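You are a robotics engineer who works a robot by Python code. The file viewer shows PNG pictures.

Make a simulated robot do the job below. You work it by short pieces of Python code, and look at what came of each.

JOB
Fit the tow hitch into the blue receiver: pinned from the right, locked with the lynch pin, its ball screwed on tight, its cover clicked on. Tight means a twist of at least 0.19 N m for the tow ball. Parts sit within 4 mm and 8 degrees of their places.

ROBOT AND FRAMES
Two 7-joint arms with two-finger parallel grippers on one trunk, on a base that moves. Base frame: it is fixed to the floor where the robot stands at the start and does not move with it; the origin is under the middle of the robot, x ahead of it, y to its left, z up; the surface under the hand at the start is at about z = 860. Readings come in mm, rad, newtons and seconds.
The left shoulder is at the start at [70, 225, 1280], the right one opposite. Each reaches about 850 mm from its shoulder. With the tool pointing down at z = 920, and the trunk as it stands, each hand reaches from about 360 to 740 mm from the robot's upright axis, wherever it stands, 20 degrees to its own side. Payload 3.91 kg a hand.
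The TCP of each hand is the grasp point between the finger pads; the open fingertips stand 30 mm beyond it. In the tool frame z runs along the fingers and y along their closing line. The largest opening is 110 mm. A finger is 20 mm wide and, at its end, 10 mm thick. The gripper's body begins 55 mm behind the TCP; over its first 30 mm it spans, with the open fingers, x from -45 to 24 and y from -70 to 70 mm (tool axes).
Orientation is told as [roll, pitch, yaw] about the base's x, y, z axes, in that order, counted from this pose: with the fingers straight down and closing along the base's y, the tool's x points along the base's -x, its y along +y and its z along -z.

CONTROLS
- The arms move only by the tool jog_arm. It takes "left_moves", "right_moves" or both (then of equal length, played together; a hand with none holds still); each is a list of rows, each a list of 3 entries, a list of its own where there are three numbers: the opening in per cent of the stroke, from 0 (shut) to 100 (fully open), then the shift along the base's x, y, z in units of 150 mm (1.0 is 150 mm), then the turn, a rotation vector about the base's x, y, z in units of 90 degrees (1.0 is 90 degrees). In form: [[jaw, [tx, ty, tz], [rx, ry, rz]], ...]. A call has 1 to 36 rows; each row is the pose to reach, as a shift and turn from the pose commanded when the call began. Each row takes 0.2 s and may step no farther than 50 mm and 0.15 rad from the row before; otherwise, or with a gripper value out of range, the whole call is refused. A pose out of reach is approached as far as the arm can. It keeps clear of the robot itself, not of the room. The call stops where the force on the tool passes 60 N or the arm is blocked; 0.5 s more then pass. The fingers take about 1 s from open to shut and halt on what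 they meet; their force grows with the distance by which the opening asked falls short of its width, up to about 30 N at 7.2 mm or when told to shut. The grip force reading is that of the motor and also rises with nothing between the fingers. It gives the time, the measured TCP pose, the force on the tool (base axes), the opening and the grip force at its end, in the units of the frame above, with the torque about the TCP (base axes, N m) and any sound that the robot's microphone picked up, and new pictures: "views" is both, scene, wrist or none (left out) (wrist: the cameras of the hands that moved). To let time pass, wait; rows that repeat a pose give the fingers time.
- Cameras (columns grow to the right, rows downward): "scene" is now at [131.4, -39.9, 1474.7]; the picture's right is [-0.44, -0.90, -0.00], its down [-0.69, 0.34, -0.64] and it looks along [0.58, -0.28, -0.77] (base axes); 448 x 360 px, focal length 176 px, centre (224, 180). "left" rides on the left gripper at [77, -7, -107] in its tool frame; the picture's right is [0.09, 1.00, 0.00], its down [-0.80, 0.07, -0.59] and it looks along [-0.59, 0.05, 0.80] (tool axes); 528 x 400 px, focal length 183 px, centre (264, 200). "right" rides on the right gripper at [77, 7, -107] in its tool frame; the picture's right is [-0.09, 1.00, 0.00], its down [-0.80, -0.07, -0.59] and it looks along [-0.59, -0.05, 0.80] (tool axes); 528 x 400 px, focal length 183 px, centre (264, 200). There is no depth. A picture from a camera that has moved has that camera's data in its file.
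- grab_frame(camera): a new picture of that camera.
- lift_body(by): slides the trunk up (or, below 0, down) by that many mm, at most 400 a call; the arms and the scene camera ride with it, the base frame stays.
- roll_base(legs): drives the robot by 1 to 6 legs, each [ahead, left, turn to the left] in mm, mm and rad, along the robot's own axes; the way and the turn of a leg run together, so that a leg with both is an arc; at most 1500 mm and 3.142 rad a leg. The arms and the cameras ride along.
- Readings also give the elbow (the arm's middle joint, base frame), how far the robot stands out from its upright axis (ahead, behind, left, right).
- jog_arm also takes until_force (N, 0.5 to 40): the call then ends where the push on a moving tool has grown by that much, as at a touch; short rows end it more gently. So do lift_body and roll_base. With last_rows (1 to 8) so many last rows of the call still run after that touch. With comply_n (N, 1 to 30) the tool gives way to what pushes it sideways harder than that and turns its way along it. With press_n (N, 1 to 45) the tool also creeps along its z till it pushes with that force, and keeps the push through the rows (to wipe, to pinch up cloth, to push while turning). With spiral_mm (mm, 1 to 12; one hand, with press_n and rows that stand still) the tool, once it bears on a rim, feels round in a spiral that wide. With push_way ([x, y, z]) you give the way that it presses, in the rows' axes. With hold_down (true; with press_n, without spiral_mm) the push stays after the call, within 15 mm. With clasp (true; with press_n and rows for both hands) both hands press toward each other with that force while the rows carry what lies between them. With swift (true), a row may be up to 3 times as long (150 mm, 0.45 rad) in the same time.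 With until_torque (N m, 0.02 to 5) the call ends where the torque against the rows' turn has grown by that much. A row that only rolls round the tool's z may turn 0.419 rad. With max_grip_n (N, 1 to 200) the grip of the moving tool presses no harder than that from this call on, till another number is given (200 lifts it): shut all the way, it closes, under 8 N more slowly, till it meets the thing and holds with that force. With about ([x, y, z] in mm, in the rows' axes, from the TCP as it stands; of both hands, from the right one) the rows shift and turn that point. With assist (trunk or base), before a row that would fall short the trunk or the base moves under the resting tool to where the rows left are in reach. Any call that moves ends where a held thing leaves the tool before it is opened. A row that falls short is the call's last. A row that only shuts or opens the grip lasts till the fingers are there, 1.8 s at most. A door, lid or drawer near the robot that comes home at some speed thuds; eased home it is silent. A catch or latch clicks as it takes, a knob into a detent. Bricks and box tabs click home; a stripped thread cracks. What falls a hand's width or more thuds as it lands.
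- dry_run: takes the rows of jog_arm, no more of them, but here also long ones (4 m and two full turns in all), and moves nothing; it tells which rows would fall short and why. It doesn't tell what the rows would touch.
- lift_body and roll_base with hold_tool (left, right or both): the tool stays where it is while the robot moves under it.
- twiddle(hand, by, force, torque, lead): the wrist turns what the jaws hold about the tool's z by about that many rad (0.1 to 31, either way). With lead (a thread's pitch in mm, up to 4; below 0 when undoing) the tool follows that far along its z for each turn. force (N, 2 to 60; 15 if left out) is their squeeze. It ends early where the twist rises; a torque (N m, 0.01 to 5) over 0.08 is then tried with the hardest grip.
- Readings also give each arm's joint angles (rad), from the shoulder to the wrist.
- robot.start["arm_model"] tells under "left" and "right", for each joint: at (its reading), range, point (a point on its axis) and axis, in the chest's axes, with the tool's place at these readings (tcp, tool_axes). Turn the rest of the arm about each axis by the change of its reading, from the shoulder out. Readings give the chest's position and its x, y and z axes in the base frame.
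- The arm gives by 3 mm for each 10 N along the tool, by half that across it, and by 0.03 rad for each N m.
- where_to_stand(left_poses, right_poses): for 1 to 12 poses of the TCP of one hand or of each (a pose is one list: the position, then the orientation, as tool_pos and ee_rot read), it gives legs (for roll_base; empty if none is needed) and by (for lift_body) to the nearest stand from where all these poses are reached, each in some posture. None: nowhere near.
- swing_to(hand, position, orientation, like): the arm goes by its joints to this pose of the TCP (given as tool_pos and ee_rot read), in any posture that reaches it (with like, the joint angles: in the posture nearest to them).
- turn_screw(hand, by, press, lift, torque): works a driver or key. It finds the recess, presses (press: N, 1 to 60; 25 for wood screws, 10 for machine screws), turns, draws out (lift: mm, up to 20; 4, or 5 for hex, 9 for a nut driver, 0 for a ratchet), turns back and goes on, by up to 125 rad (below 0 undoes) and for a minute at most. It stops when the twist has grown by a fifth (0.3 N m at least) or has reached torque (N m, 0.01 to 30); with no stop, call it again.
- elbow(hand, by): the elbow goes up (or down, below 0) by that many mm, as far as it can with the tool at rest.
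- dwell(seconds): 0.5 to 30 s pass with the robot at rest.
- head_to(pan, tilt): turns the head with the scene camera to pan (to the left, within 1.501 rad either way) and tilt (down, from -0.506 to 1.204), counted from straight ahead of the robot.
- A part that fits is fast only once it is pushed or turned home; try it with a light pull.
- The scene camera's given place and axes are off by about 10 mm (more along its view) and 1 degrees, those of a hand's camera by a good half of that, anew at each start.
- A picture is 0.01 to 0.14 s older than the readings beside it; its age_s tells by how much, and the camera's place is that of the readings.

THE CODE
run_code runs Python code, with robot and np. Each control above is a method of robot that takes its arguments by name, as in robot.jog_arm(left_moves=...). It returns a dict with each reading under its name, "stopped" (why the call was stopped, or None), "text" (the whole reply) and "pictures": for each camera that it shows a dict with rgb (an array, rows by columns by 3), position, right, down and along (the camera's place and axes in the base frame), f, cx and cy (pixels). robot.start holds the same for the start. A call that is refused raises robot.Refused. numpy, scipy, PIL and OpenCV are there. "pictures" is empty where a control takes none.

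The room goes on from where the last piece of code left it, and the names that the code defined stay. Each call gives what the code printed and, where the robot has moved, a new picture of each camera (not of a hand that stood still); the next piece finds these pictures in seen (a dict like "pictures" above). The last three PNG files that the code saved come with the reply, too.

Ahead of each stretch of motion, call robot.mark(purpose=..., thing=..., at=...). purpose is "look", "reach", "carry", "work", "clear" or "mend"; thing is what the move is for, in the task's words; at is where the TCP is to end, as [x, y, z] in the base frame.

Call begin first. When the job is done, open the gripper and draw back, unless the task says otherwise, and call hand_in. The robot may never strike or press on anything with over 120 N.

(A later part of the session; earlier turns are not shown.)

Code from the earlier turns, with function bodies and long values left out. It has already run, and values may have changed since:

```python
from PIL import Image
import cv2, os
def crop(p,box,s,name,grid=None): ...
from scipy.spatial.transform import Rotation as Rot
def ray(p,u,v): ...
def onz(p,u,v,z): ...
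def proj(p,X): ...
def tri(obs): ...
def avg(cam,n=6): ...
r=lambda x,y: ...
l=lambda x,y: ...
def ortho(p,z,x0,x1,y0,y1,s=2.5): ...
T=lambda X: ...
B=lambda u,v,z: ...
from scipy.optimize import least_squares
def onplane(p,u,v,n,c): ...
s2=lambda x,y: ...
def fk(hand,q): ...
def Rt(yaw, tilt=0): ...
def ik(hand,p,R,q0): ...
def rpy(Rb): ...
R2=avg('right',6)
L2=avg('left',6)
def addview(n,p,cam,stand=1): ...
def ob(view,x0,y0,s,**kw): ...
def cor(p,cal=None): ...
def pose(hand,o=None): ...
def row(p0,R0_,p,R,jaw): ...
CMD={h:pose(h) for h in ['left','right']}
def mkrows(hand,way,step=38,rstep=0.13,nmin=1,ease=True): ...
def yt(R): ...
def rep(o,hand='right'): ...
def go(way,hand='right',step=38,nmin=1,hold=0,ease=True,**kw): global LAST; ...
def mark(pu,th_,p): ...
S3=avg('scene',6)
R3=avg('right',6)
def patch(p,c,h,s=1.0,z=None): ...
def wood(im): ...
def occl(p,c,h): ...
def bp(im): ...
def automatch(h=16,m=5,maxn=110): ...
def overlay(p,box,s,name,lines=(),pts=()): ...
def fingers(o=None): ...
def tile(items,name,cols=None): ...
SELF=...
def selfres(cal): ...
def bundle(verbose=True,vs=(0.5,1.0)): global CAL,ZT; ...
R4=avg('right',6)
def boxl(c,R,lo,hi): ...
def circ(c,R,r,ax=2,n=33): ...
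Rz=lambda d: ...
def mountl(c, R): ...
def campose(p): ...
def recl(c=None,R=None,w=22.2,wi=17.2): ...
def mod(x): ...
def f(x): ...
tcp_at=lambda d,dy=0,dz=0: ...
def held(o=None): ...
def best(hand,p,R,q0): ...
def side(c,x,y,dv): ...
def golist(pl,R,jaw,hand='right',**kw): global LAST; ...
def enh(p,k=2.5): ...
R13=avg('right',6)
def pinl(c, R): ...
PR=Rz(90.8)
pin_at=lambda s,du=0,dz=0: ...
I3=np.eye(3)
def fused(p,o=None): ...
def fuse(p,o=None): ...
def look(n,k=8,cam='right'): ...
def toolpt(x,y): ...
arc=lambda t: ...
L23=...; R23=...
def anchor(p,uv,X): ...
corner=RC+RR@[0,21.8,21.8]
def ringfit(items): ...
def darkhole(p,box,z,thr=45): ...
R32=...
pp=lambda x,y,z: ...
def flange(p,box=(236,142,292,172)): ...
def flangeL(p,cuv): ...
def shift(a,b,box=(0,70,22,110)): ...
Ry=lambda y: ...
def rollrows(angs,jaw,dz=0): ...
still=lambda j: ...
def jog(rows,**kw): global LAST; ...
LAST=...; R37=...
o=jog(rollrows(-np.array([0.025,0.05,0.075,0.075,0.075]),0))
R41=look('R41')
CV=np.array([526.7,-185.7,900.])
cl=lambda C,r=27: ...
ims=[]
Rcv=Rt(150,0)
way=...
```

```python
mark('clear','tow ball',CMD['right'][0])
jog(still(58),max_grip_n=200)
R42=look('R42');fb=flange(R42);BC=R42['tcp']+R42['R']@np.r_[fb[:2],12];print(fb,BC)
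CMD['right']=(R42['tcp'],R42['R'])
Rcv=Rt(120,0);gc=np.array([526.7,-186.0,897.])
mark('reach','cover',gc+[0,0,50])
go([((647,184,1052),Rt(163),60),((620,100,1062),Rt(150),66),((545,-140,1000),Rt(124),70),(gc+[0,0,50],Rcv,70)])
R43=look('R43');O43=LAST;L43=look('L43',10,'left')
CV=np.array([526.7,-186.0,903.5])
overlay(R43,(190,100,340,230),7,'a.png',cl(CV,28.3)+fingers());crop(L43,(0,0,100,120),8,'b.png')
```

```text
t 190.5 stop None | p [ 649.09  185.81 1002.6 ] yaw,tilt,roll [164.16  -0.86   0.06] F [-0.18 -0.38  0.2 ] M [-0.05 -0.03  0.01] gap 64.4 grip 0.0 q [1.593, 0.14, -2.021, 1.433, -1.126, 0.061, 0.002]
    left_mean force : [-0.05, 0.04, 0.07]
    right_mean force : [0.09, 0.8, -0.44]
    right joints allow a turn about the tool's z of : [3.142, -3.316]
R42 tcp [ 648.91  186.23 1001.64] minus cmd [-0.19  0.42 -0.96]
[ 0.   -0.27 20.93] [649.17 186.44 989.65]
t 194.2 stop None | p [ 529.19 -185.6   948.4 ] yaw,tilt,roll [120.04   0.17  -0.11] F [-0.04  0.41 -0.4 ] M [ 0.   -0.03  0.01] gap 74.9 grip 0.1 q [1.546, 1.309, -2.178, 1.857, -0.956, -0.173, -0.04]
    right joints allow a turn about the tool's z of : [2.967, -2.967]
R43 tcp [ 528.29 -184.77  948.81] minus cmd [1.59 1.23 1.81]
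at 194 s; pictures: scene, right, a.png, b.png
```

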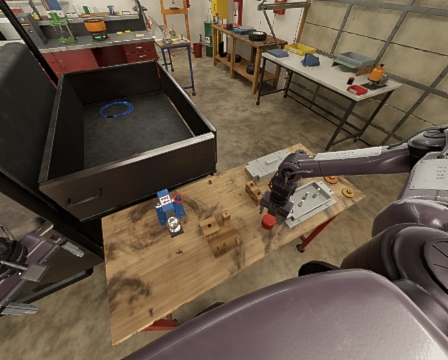

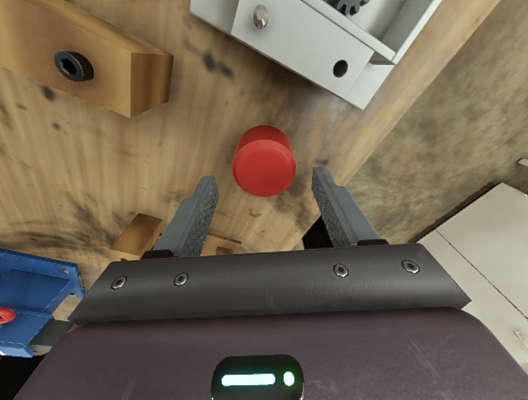

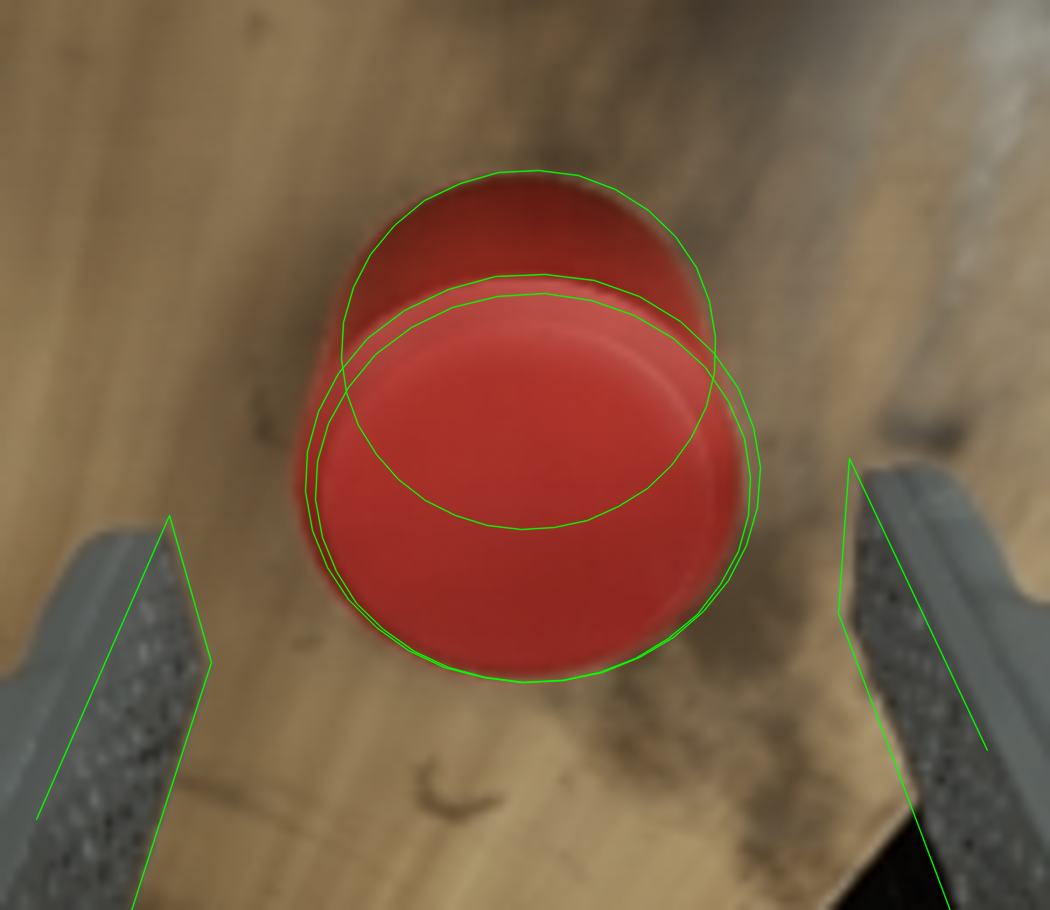

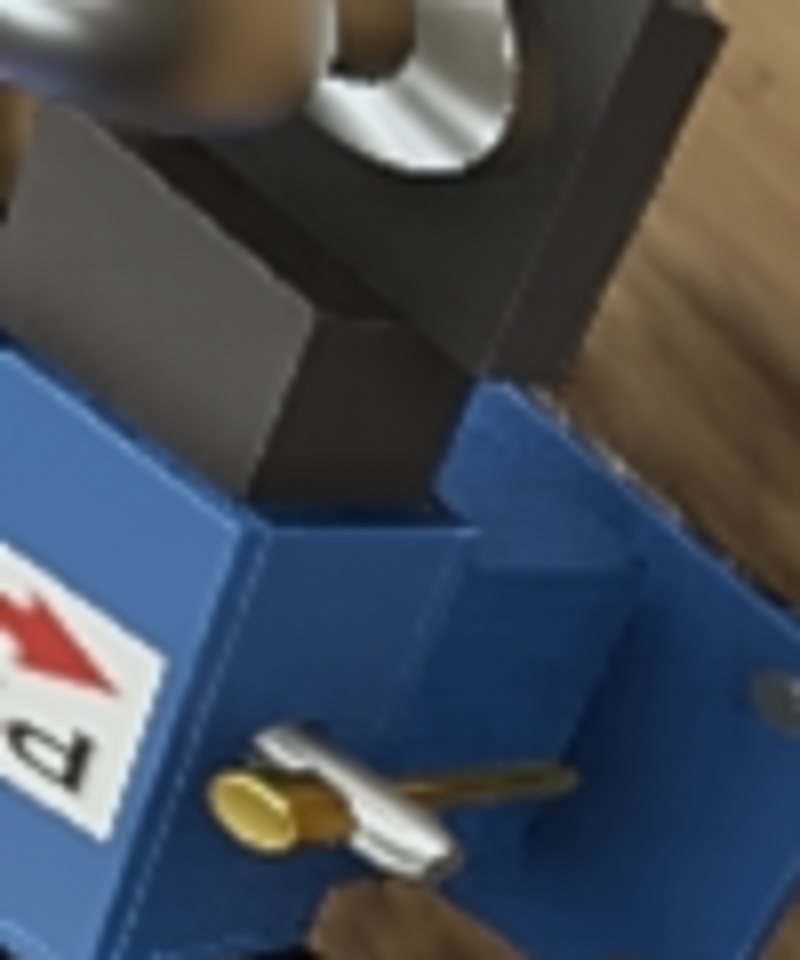

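```python
gc=np.array([527.6,-185.8,896.5])
mark('reach','cover',gc)
go([(gc,Rcv,65)],step=18)
R44=look('R44');O44=LAST
def coverfit(p,zb=38.5):
    box=(215,130,315,250);a=cv2.resize(p['rgb'][box[1]:box[3],box[0]:box[2]].astype(np.float32),None,fx=6,fy=6,interpolation=cv2.INTER_LINEAR)
    m=(a[...,0]/(a[...,1]+3)>1.85).astype(np.uint8);k=max(cv2.findContours(m,cv2.RETR_EXTERNAL,cv2.CHAIN_APPROX_NONE)[0],key=cv2.contourArea)[::15,0];uv=(k+.5)/6+box[:2]
    def f(x):
        h=cv2.convexHull(proj(cor(SELF),np.vstack([circ([x[0],x[1],zb],I3,x[2],n=65),circ([x[0],x[1],zb-40.5],I3,x[2],n=65),circ([x[0],x[1],zb-44.5],I3,x[2]-3,n=65)])).astype(np.float32))
        return [cv2.pointPolygonTest(h,(float(q[0]),float(q[1])),True) for q in uv]
    s_=least_squares(lambda x:f(x-[10,10,0]),[10,10,28],diff_step=3e-3,loss='soft_l1',f_scale=.5);return s_.x-[10,10,0]
print(coverfit(R44,R44['tcp'][2]-858.8))
```

```text
t 195.4 stop None | p [ 527.49 -184.73  897.2 ] yaw,tilt,roll [119.92  -0.17  -0.23] F [-0.03 -0.22  0.  ] M [0.01 0.04 0.02] gap 70.8 grip 0.1 q [1.356, 1.222, -2.129, 1.74, -0.82, -0.194, -0.068]
    right joints allow a turn about the tool's z of : [3.142, -2.967]
R44 tcp [ 527.33 -184.92  897.47] minus cmd [-0.27  0.88  0.97]
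[ 0.76 -0.29 28.03]
at 195 s; pictures: scene, right
```

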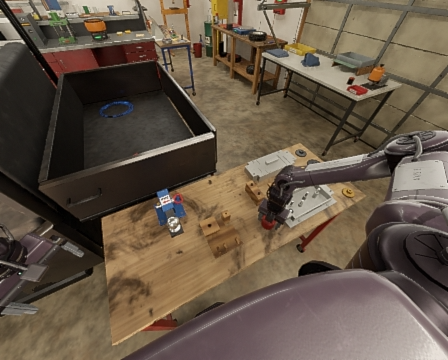

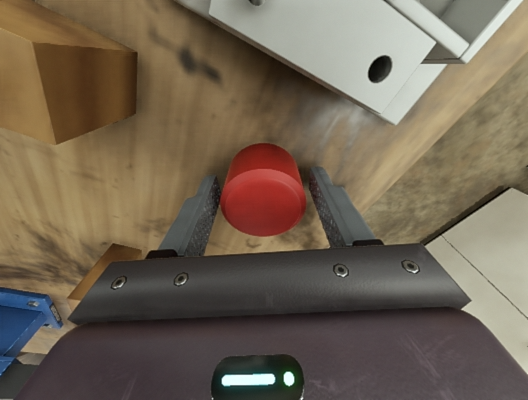

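```python
gc2=gc+[0.5,-0.4,0]
o=go([(gc2,Rcv,0)],hold=1)
R45=look('R45');cf=coverfit(R45);print(cf)
Rc2=Rot.from_rotvec(np.radians([0,-1.1,0])).as_matrix()@Rcv
BC=np.array([649.0,186.3,990.]);axu=-Rc2[:,2]
cov_at=lambda z:BC+axu*(z-BC[2])-Rc2@[cf[0],cf[1],0]
if 50<o['right_finger_gap']<60 and o['right_grasp_force']>15:
    g=cov_at(1058)+[0.5,-1.3,0]
    mark('carry','cover',g)
    go([(gc2+[0,2,45],Rcv,0),((560,-90,1025),Rcv,0),((618,90,1076),Rc2,0),((645,170,1074),Rc2,0),(g,Rc2,0)],step=34)
    R46=look('R46');O46=LAST;print(coverfit(R46),flange(R46))
    overlay(R46,(190,90,340,250),6,'a.png',[circ(BC+axu*-40.5,Rc2,20.85),circ(BC,Rc2,24),circ(R46['tcp']+R46['R']@[cf[0],cf[1],38.6],Rc2,28)])
```

```text
t 196.6 stop None | p [ 527.83 -185.67  897.5 ] yaw,tilt,roll [119.92  -0.    -0.17] F [-0.58  0.43  0.5 ] M [-0.01  0.02  0.01] gap 55.0 grip 29.5 q [1.356, 1.22, -2.128, 1.733, -0.822, -0.187, -0.07]
    right joints allow a turn about the tool's z of : [3.142, -2.967]
R45 tcp [ 527.9  -184.74  897.56] minus cmd [-0.2   1.46  1.06]
[ 0.24  0.2  28.14]
t 200.8 stop None | p [ 649.43  186.36 1057.  ] yaw,tilt,roll [119.81  -0.69  -1.2 ] F [ 0.05 -0.73 -0.3 ] M [0.02 0.02 0.  ] gap 55.0 grip 30.0 q [1.689, 0.178, -1.958, 1.517, -1.203, 0.112, 0.81]
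    right joints allow a turn about the tool's z of : [2.269, -4.189]
R46 tcp [ 649.88  186.29 1057.01] minus cmd [ 1.63  0.99 -0.98]
[ 0.5   0.06 28.07] [-78429.31  -7208.75  78784.8 ]
at 201 s; pictures: scene, right, a.png
```

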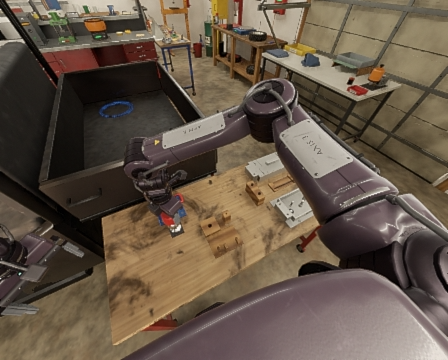

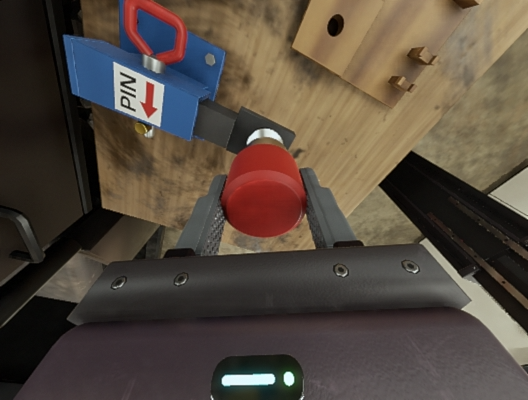

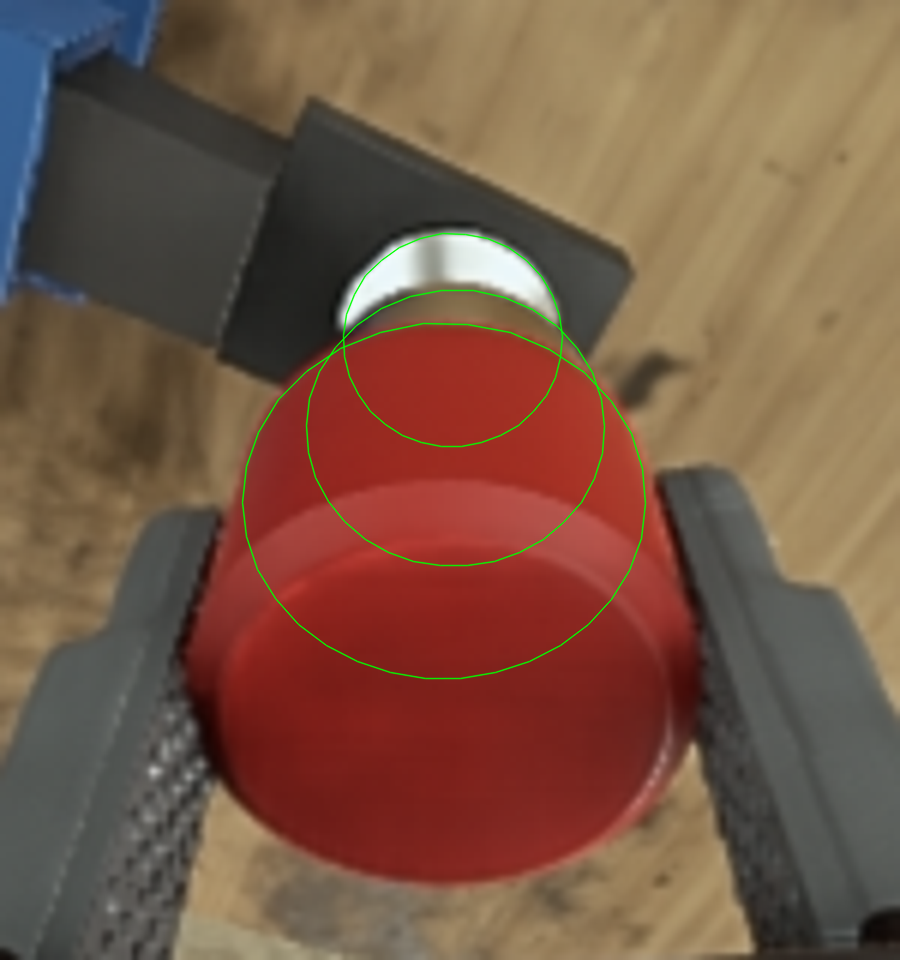

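```python
dc=np.array([-1.0,-0.6,0])
mark('work','cover',cov_at(1009))
zs=[1054,1049,1044,1039,1035,1031,1027,1023,1020,1018]+list(np.arange(1016.5,999,-1.5))
o=golist([cov_at(z)+dc for z in zs],Rc2,0,until_force=22)
print(o['text'][-500:])
R47=look('R47');L47=look('L47',10,'left');print(coverfit(R47))
crop(R47,(190,90,340,250),5,'a.png');crop(L47,(0,0,100,120),7,'b.png')
```

```text
t 205.9 stop stopped in row 22 (right hand): the force on the tool changed by as much as was asked; the commanded pose now lies on the row's line, as far along as the tool got | p [ 649.26  186.83 1011.2 ] yaw,tilt,roll [119.81  -0.69  -1.2 ] F [-0.    1.17  1.6 ] M [ 0.02  0.02 -0.01] gap 55.0 grip 30.5 q [1.599, 0.152, -2.0, 1.449, -1.141, 0.054, 0.777]
    right joints allow a turn about the tool's z of : [2.443, -4.189]
    heard : snap
    stopped in row 22 (right hand) : the force on the tool changed by as much as was asked; the commanded pose now lies on the row's line, as far along as the tool got
 the tool's z of: [2.443, -4.189]
trunk travel left (down, up): [-887.0, 53.0]
robot x, y, heading: [229.0, 129.3, -0.359]
stands out: [538.0, 265.0, 550.0, 323.0]
chest position: [233.6, 129.0, 1391.8]
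chest axes: [[0.9361, -0.3517, -0.0035], [0.3517, 0.9361, -0.0015], [0.0038, 0.0001, 1.0]]
head pan, tilt: [-0.454, 0.874]
heard: snap
stopped in row 22 (right hand): the force on the tool changed by as much as was asked; the commanded pose now lies on the row's line, as far along as the tool got
R47 tcp [ 649.02  186.   1010.76] minus cmd [-0.23 -0.82 -0.44]
[ 0.79  0.   28.15]
at 206 s; pictures: scene, right, a.png, b.png
```

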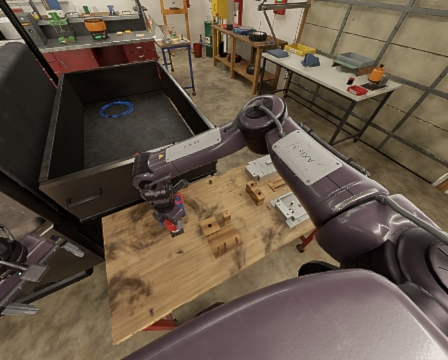

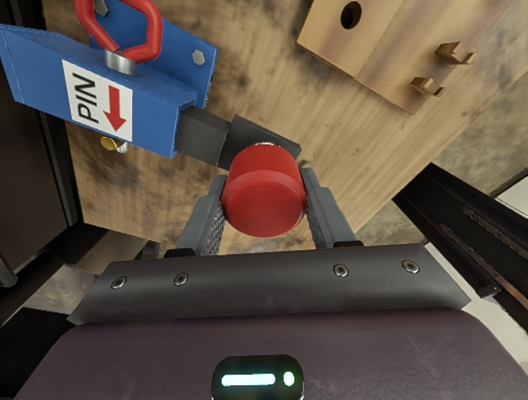

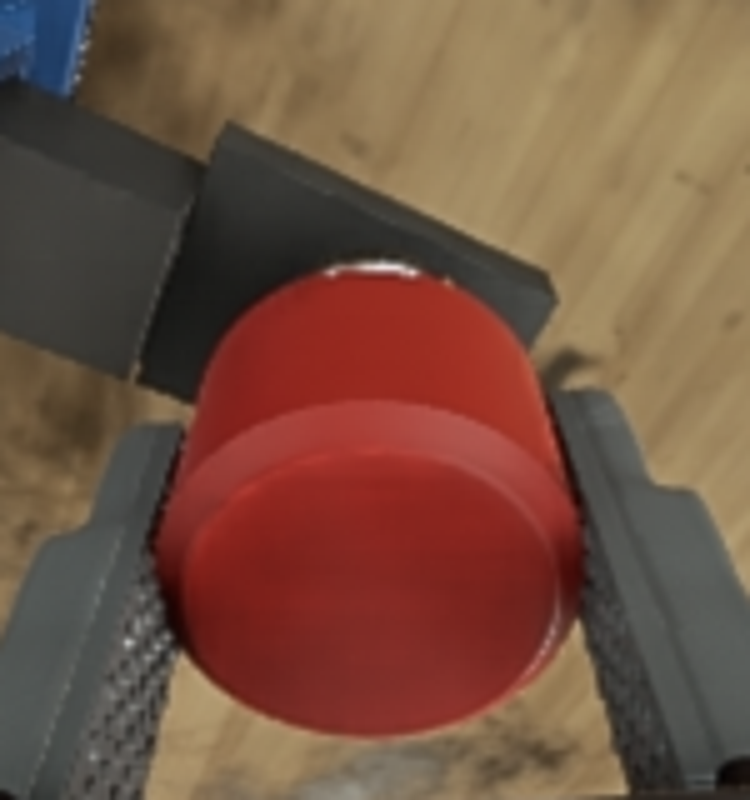

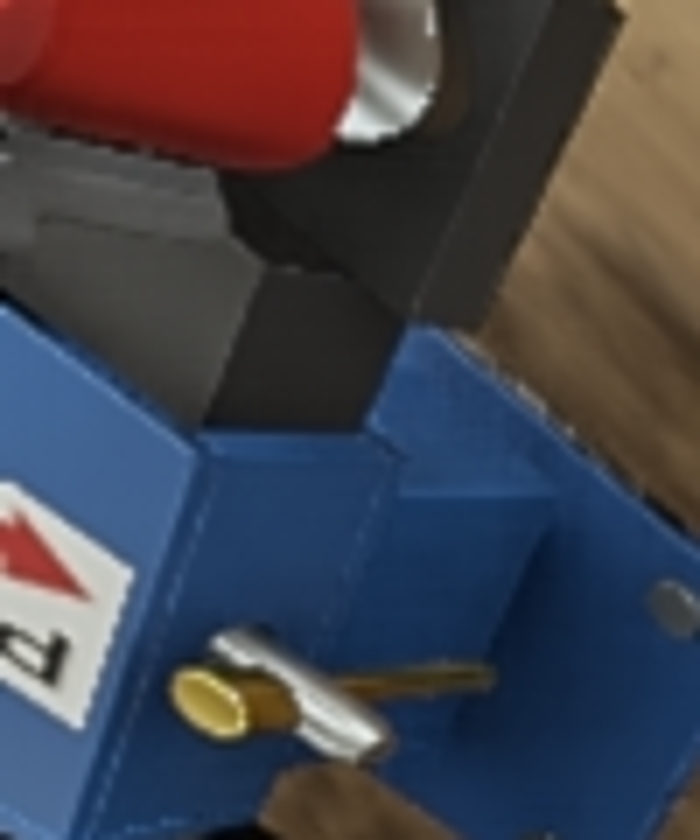

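```python
p0,Rc=CMD['right']
mark('work','cover',p0+[0,0,1])
o=golist([p0+axu*d for d in(0.6,1.2,1.8,1.8,1.8)],Rc,0)
```

```text
t 207.0 stop None | p [ 649.2  186.7 1011.2] yaw,tilt,roll [119.81  -0.69  -1.2 ] F [ 2.08  1.29 -4.1 ] M [ 0.01 -0.04  0.05] gap 55.0 grip 30.2 q [1.599, 0.155, -2.0, 1.457, -1.143, 0.049, 0.778]
    left_mean force : [0.1, -0.35, -0.5]
    right_mean force : [2.11, 1.52, -3.16]
    right joints allow a turn about the tool's z of : [2.443, -4.189]
at 207 s; pictures: scene
```

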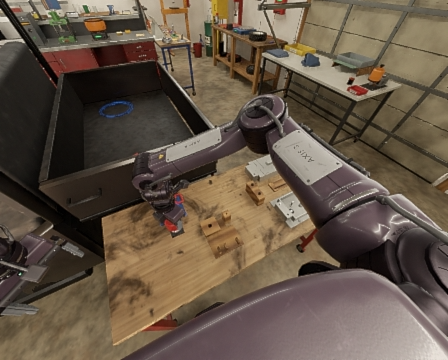

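```python
g=np.array([640,110,1100.])
mark('clear','cover',g)
golist([p0+axu*1.0],Rc,68)
R48=look('R48');print(coverfit(R48))
go([(p0+axu*52,Rc,68),(g,Rt(110,0),68)],step=30)
R49=look('R49',12);L49=look('L49',12,'left');S49=look('S49',10,'scene')
crop(R49,(40,60,300,250),5,'a.png');crop(L49,(10,70,90,120),14,'b.png');crop(R47,(50,0,200,170),6,'c.png')
```

```text
t 208.7 stop None | p [ 647.06  187.3  1011.8 ] yaw,tilt,roll [119.98  -0.57  -1.03] F [-0.15 -0.48  0.3 ] M [ 0.01 -0.02 -0.01] gap 74.8 grip 0.1 q [1.6, 0.154, -1.998, 1.456, -1.147, 0.052, 0.778]
    right joints allow a turn about the tool's z of : [2.443, -4.189]
R48 tcp [ 646.92  186.41 1012.  ] minus cmd [-2.32 -0.42 -0.2 ]
[ 1.64 -1.07 27.45]
t 210.3 stop None | p [ 638.67  108.91 1098.7 ] yaw,tilt,roll [110.41   0.23  -0.11] F [-0.61  0.2  -0.5 ] M [ 0.03 -0.01  0.  ] gap 74.8 grip 0.0 q [1.805, 0.433, -1.958, 1.735, -1.246, 0.161, 0.922]
    right joints allow a turn about the tool's z of : [2.094, -4.189]
R49 tcp [ 638.22  109.69 1099.46] minus cmd [-1.78 -0.31 -0.54]
at 210 s; pictures: scene, right, a.png, b.png, c.png
```

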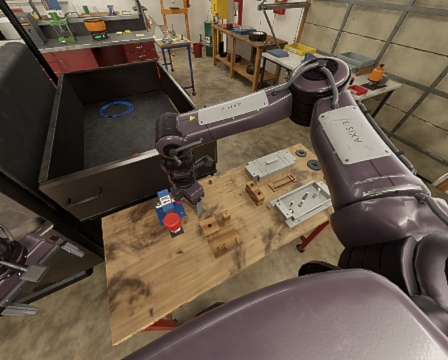

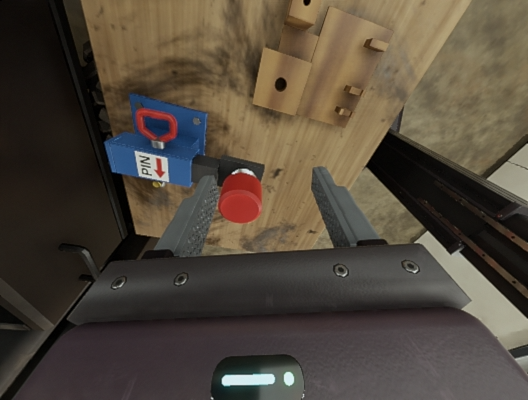

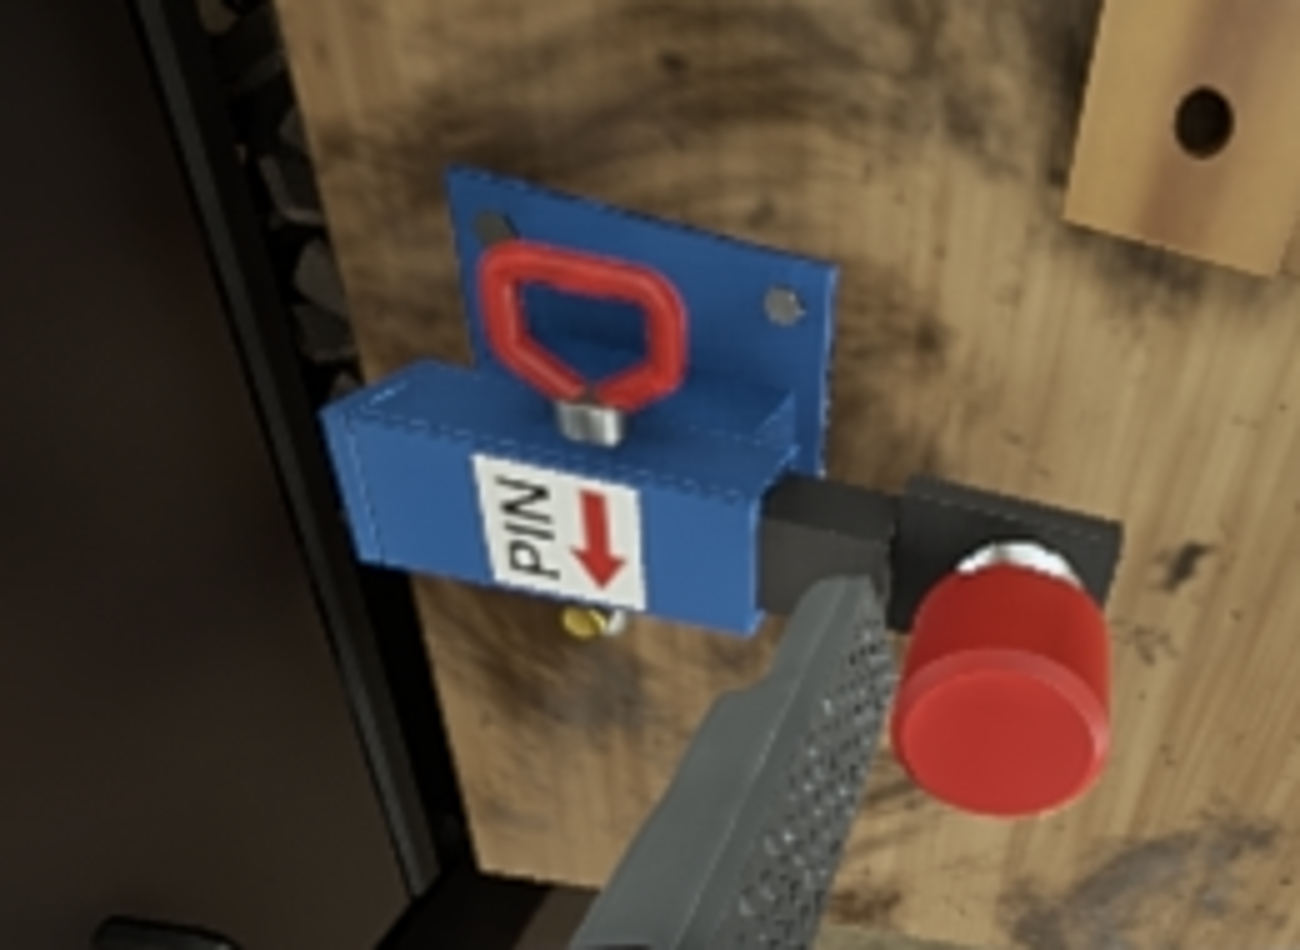

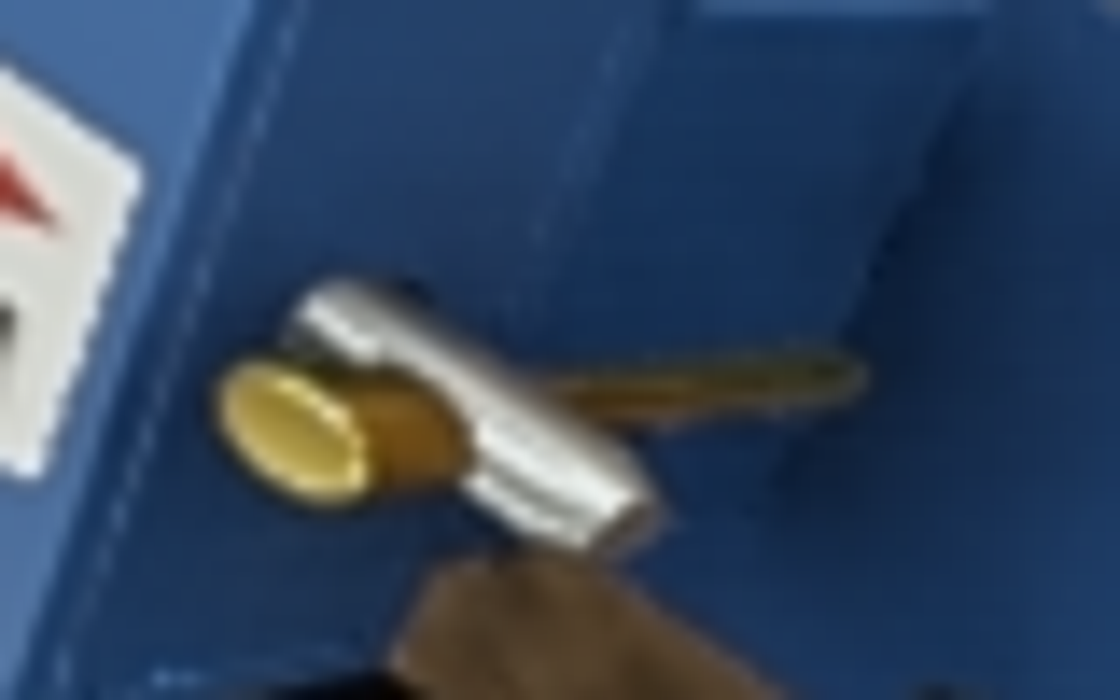

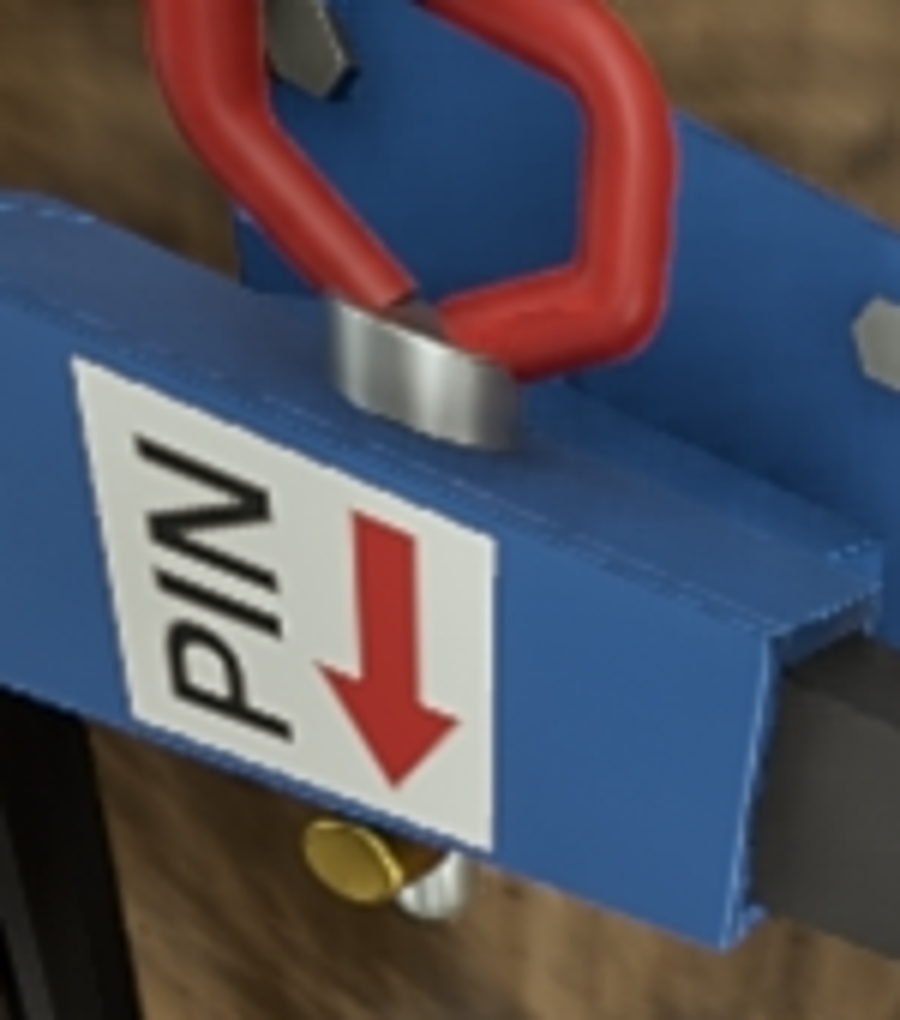

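```python
def redrays(p,box):
    a=cv2.resize(p['rgb'][box[1]:box[3],box[0]:box[2]].astype(np.float32),None,fx=6,fy=6,interpolation=cv2.INTER_LINEAR)
    m=((a[...,0]/(a[...,1]+3)>1.6)).astype(np.uint8);ks=sorted(cv2.findContours(m,cv2.RETR_LIST,cv2.CHAIN_APPROX_NONE)[0],key=len)[-2:]
    k=np.vstack([q[::10,0] for q in ks if len(q)>150]);k=k[(k.min(1)>3)&(k[:,0]<m.shape[1]-4)&(k[:,1]<m.shape[0]-4)];c=cor(p)
    return T(c['position']),np.array([T(ray(c,*q)[1]) for q in (k+.5)/6+box[:2]])
poly=np.array([(13,4,0),(0,19,0),(-17,19,0),(-21,15,0),(-21,-15,0),(-17,-19,0),(0,-19,0),(13,-4,0)],float)
dense=np.vstack([np.linspace(poly[i],poly[i+1],40) for i in range(7)]);isback=np.repeat([0,0,1,1,1,0,0],40)
def hfit(views,c0):
    rs=[redrays(*v) for v in views]
    def f(x):
        X=x[:3]+dense@(PR@Rot.from_rotvec(np.radians(x[3:6])).as_matrix()).T;r_=x[6]+x[7]*isback
        return np.concatenate([(np.linalg.norm(np.cross((X-o_)[None],d[:,None]),axis=2)-r_).min(1) for o_,d in rs]+[[x[4]/1.5,x[5]/1.5]])
    s_=least_squares(f,np.r_[c0,0,0,0,3.8,1],loss='soft_l1',f_scale=.3);return s_.x,np.median(abs(s_.fun)).round(2)
print('on rest',hfit([(R13,(228,132,295,185))],[517.8,0,889.6]))
print('before lynch',hfit([(R23,(195,8,275,90))],[776,145,944]))
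print('after lynch',hfit([(R32,(80,84,160,145))],[776,145,944]))
print('final',hfit([(R49,(128,100,185,150))],[776,145,944]),hfit([(R49,(128,100,185,150)),(R47,(65,0,170,70)),(R46,(115,0,195,70))],[776,145,944]))
c=anchor(L49,np.array([28.0,65.2])+shift(L23,L49,(0,62,20,80)),corner)
a=side(c,10+291/14,70+433/14,32);b=side(c,10+868/14,70+375/14,32);print(a,b,np.degrees(np.arctan2(a[0]-b[0],a[2]-b[2])),np.linalg.norm(a-b))
crop(R37,(360,130,440,190),12,'a.png')
tile([(S3,(195,125,385,250),4),(S49,(195,130,355,255),4)],'b.png')
```

```text
on rest (array([517.73,   1.58, 887.15,   0.03,   0.01,  -0.24,   4.86,   0.5 ]), np.float64(0.31))
before lynch (array([774.41, 144.15, 941.38, -14.03,  -0.2 ,  -0.53,   4.39,   0.01]), np.float64(0.13))
after lynch (array([773.68, 144.27, 944.19,  -9.57,  -0.1 ,   0.16,   4.5 ,   0.22]), np.float64(0.3))
final (array([775.93, 144.69, 941.95, -10.11,   1.55,  -0.56,   4.65,   0.  ]), np.float64(0.21)) (array([774.7 , 142.74, 945.35,  -9.87,   5.45,  -0.67,   4.36,   0.06]), np.float64(0.36))
[49.25 32.   17.6 ] [ 53.18  32.   -53.12] -3.1853617412526485 70.83029342692383
at 210 s; pictures: a.png, b.png
```

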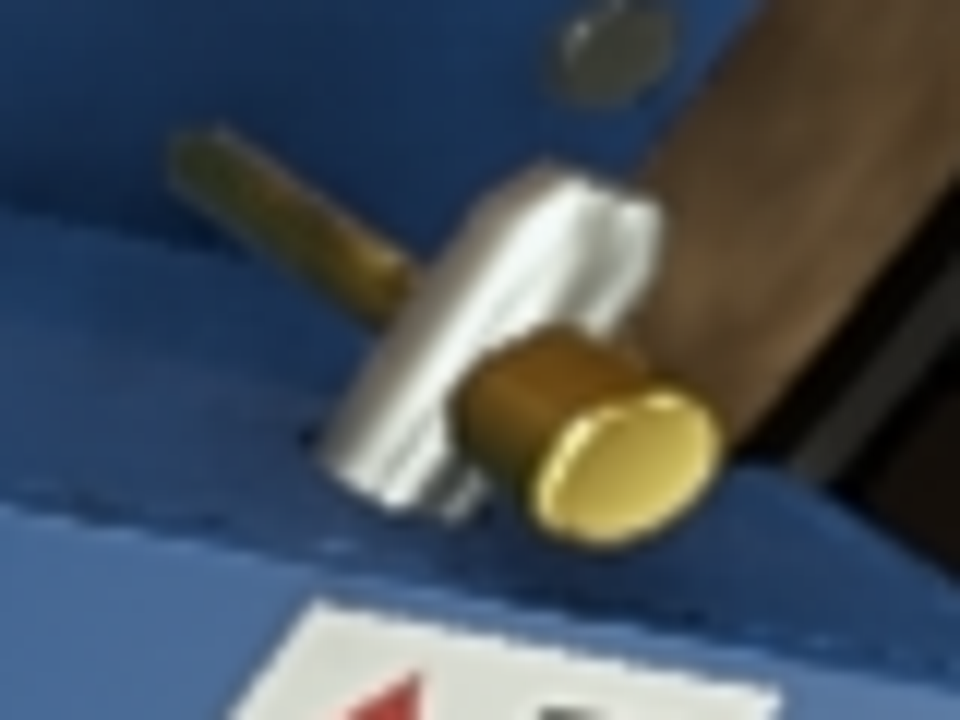

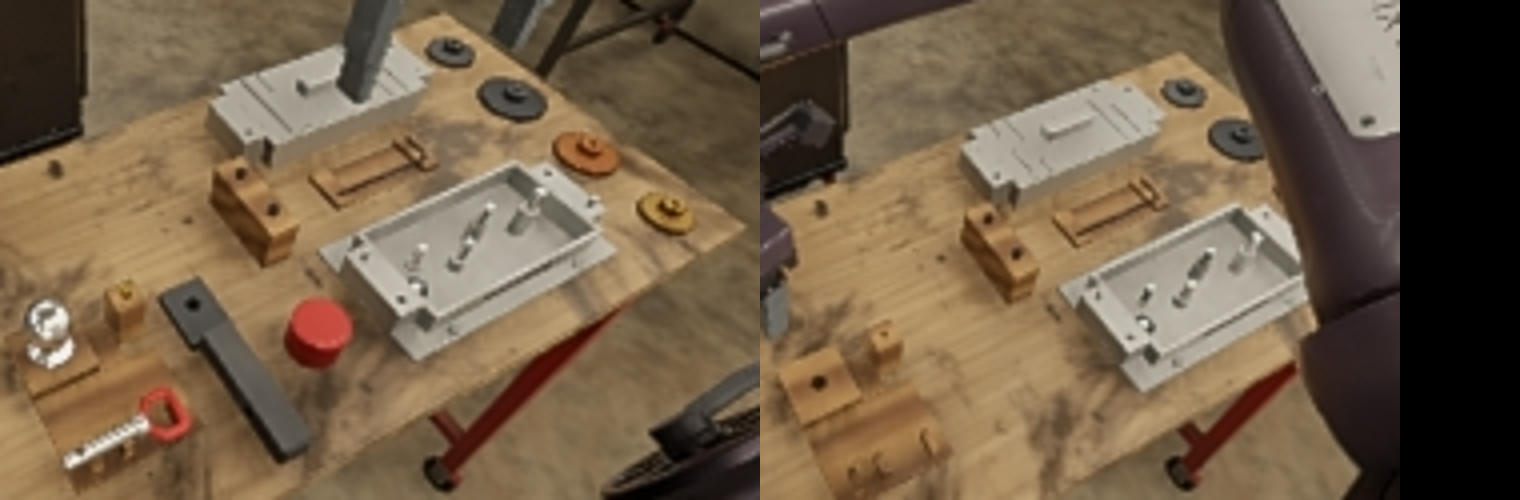

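```python
Rh=Rot.from_rotvec(np.radians([0,2.5,0])).as_matrix()@Rt(90.8,0)
tipat=lambda z:np.array([775.2,136.0,z])-30*Rh[:,2]
way=[((750,130,1040),Rh,26),(tipat(957),Rh,26)]
d_=robot.dry_run(right_moves=[row(*CMD['right'],*w) for w in way+[(tipat(942),Rh,26)]])['text'];print(d_)
if 'every row' in d_:
    mark('mend','hitch pin',tipat(947))
    go(way,step=30)
    R50=look('R50')
    overlay(R50,(205,130,325,230),9,'a.png',fingers())
```

```text
every row is in reach
t 212.6 stop None | p [774.03 135.82 987.3 ] yaw,tilt,roll [91.22 -0.17  2.41] F [-0.32 -0.86 -0.3 ] M [-0.01 -0.04 -0.02] gap 28.7 grip 0.0 q [1.48, -0.084, -2.159, 0.632, -1.155, 0.426, 0.791]
    right joints allow a turn about the tool's z of : [2.618, -4.189]
R50 tcp [773.69 136.19 987.21] minus cmd [-2.82  0.19  0.24]
at 213 s; pictures: scene, right, a.png
```

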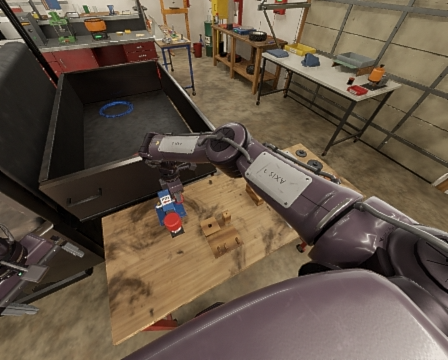

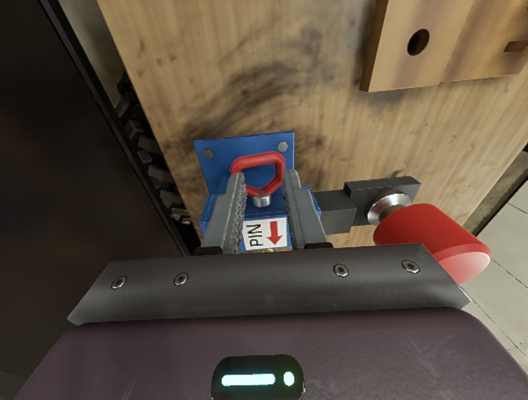

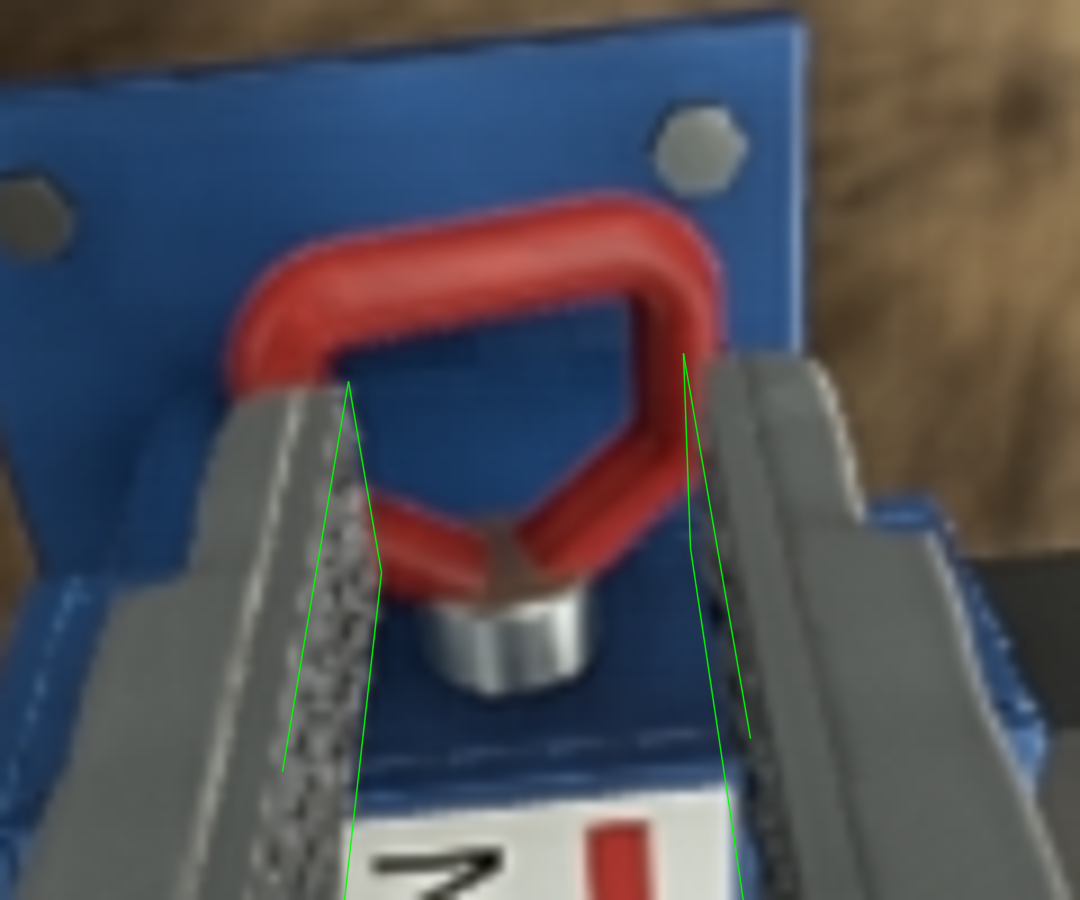

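```python
dd=np.array([2.7,-0.5,0])
golist([tipat(z)+dd for z in [955.5,953.5,952,951,950,949,948,947,946,945.2,944.4,943.6]],Rh,26,until_force=5)
R51=look('R51');L51=look('L51',10,'left')
p0=CMD['right'][0];CMD['right']=(p0,Rh)
g=np.array([772,140,1060.])
mark('clear','hitch pin',g)
go([(p0+[0,0,12],Rh,26),(g,Rt(90.8,0),70)],step=20,hold=0)
R52=look('R52',12);L52=look('L52',12,'left')
tile([(R51,(205,130,325,230),6),(R52,(200,90,320,190),6)],'a.png');tile([(L49,(10,70,90,120),8),(L51,(10,70,90,120),8),(L52,(10,70,90,120),8)],'b.png',2)
```

```text
t 215.3 stop stopped in row 11 (right hand): the force on the tool changed by as much as was asked; the commanded pose now lies on the row's line, as far along as the tool got | p [778.08 134.32 977.8 ] yaw,tilt,roll [91.28 -0.11  2.58] F [ 0.29 -0.21  0.7 ] M [-0.02 -0.02  0.03] gap 28.7 grip 0.0 q [1.443, -0.129, -2.203, 0.532, -1.143, 0.471, 0.763]
    right joints allow a turn about the tool's z of : [2.443, -4.014]
    stopped in row 11 (right hand) : the force on the tool changed by as much as was asked; the commanded pose now lies on the row's line, as far along as the tool got
R51 tcp [777.98 134.4  977.36] minus cmd [-0.11  0.08 -0.44]
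t 217.1 stop None | p [ 771.83  140.98 1060.1 ] yaw,tilt,roll [90.93  0.17  0.17] F [ 0.03  0.22 -0.1 ] M [0.01 0.01 0.01] gap 77.0 grip 0.1 q [1.632, 0.037, -2.023, 0.881, -1.25, 0.33, 0.857]
    right joints allow a turn about the tool's z of : [2.269, -4.189]
R52 tcp [ 771.06  141.21 1059.64] minus cmd [-0.94  1.21 -0.36]
at 217 s; pictures: scene, right, a.png, b.png
```

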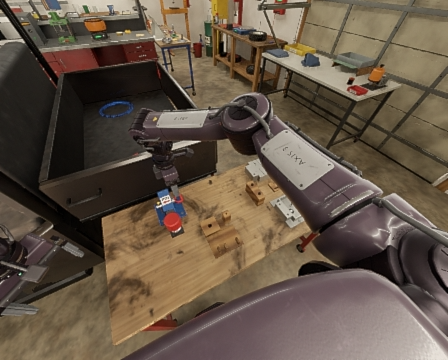

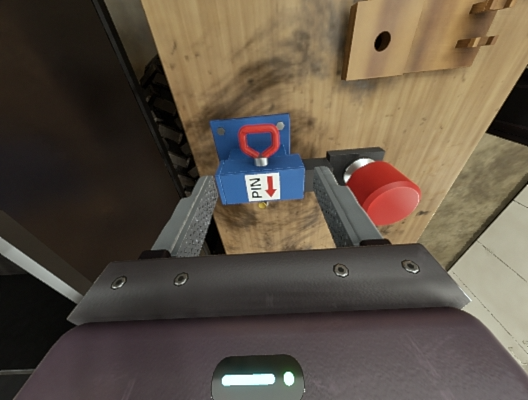

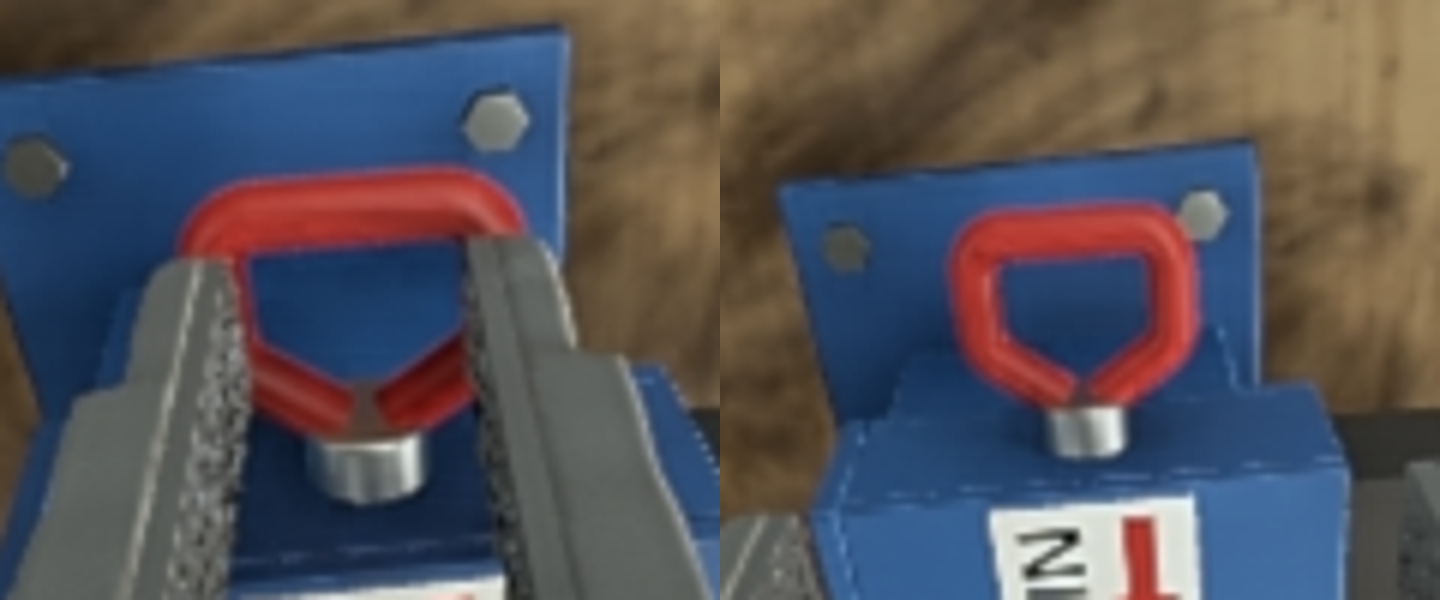

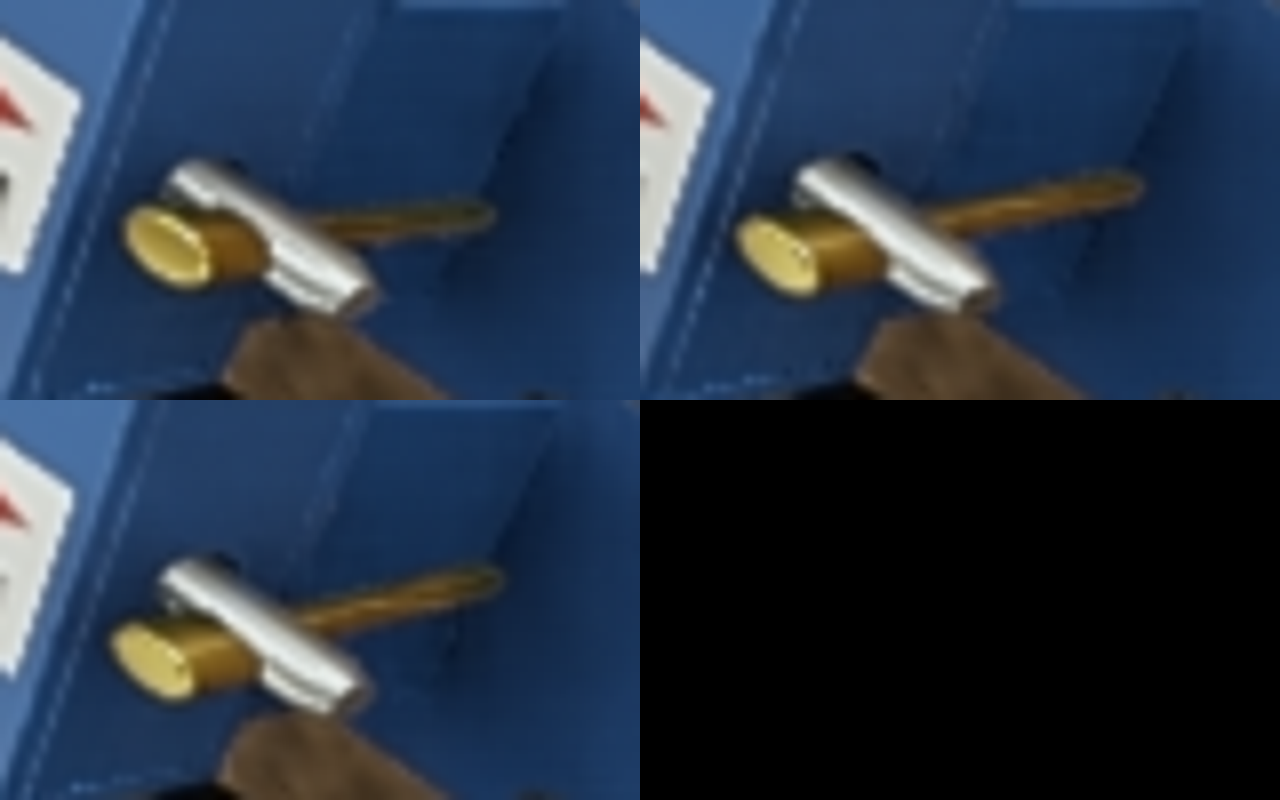

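```python
print(hfit([(R52,(233,118,286,165))],[776,145,944]))
o=robot.dwell(seconds=3);LAST=o
R53=look('R53',12);L53=look('L53',12,'left')
print(hfit([(R53,(233,118,286,165))],[776,145,944]))
for p,x0,y0,h_,t_ in [(L49,0,0,(166,247),(496,214)),(L51,640,0,(776,255),(1145,183)),(L52,0,400,(151,659),(504,575))]:
    c=anchor(p,np.array([28.0,65.2])+shift(L23,p,(0,62,20,80)),corner)
    a=side(c,10+(h_[0]-x0)/8,70+(h_[1]-y0)/8,31.5);b=side(c,10+(t_[0]-x0)/8,70+(t_[1]-y0)/8,31.5);print(a,b,np.degrees(np.arctan2(a[0]-b[0],a[2]-b[2])),np.linalg.norm(a-b))
tile([(L52,(10,70,90,120),12),(L53,(10,70,90,120),12)],'b.png',1);crop(R53,(225,115,300,215),11,'a.png')
```

```text
(array([775.15, 144.79, 942.71,   5.02,   1.8 ,  -0.12,   4.53,  -0.17]), np.float64(0.16))
R53 tcp [ 771.08  141.28 1059.49] minus cmd [-0.92  1.28 -0.51]
(array([775.26, 144.96, 942.28,   4.64,   1.55,  -0.23,   4.6 ,  -0.23]), np.float64(0.19))
[49.86 31.5  16.89] [ 53.83  31.5  -54.07] -3.206419566311301 71.0671143749649
[51.42 31.5  20.79] [ 45.24  31.5  -53.26] 4.770925307530424 74.30886474672845
[52.79 31.5  18.04] [ 42.67  31.5  -51.73] 8.248643624974028 70.50158081570692
at 220 s; pictures: scene, b.png, a.png
```

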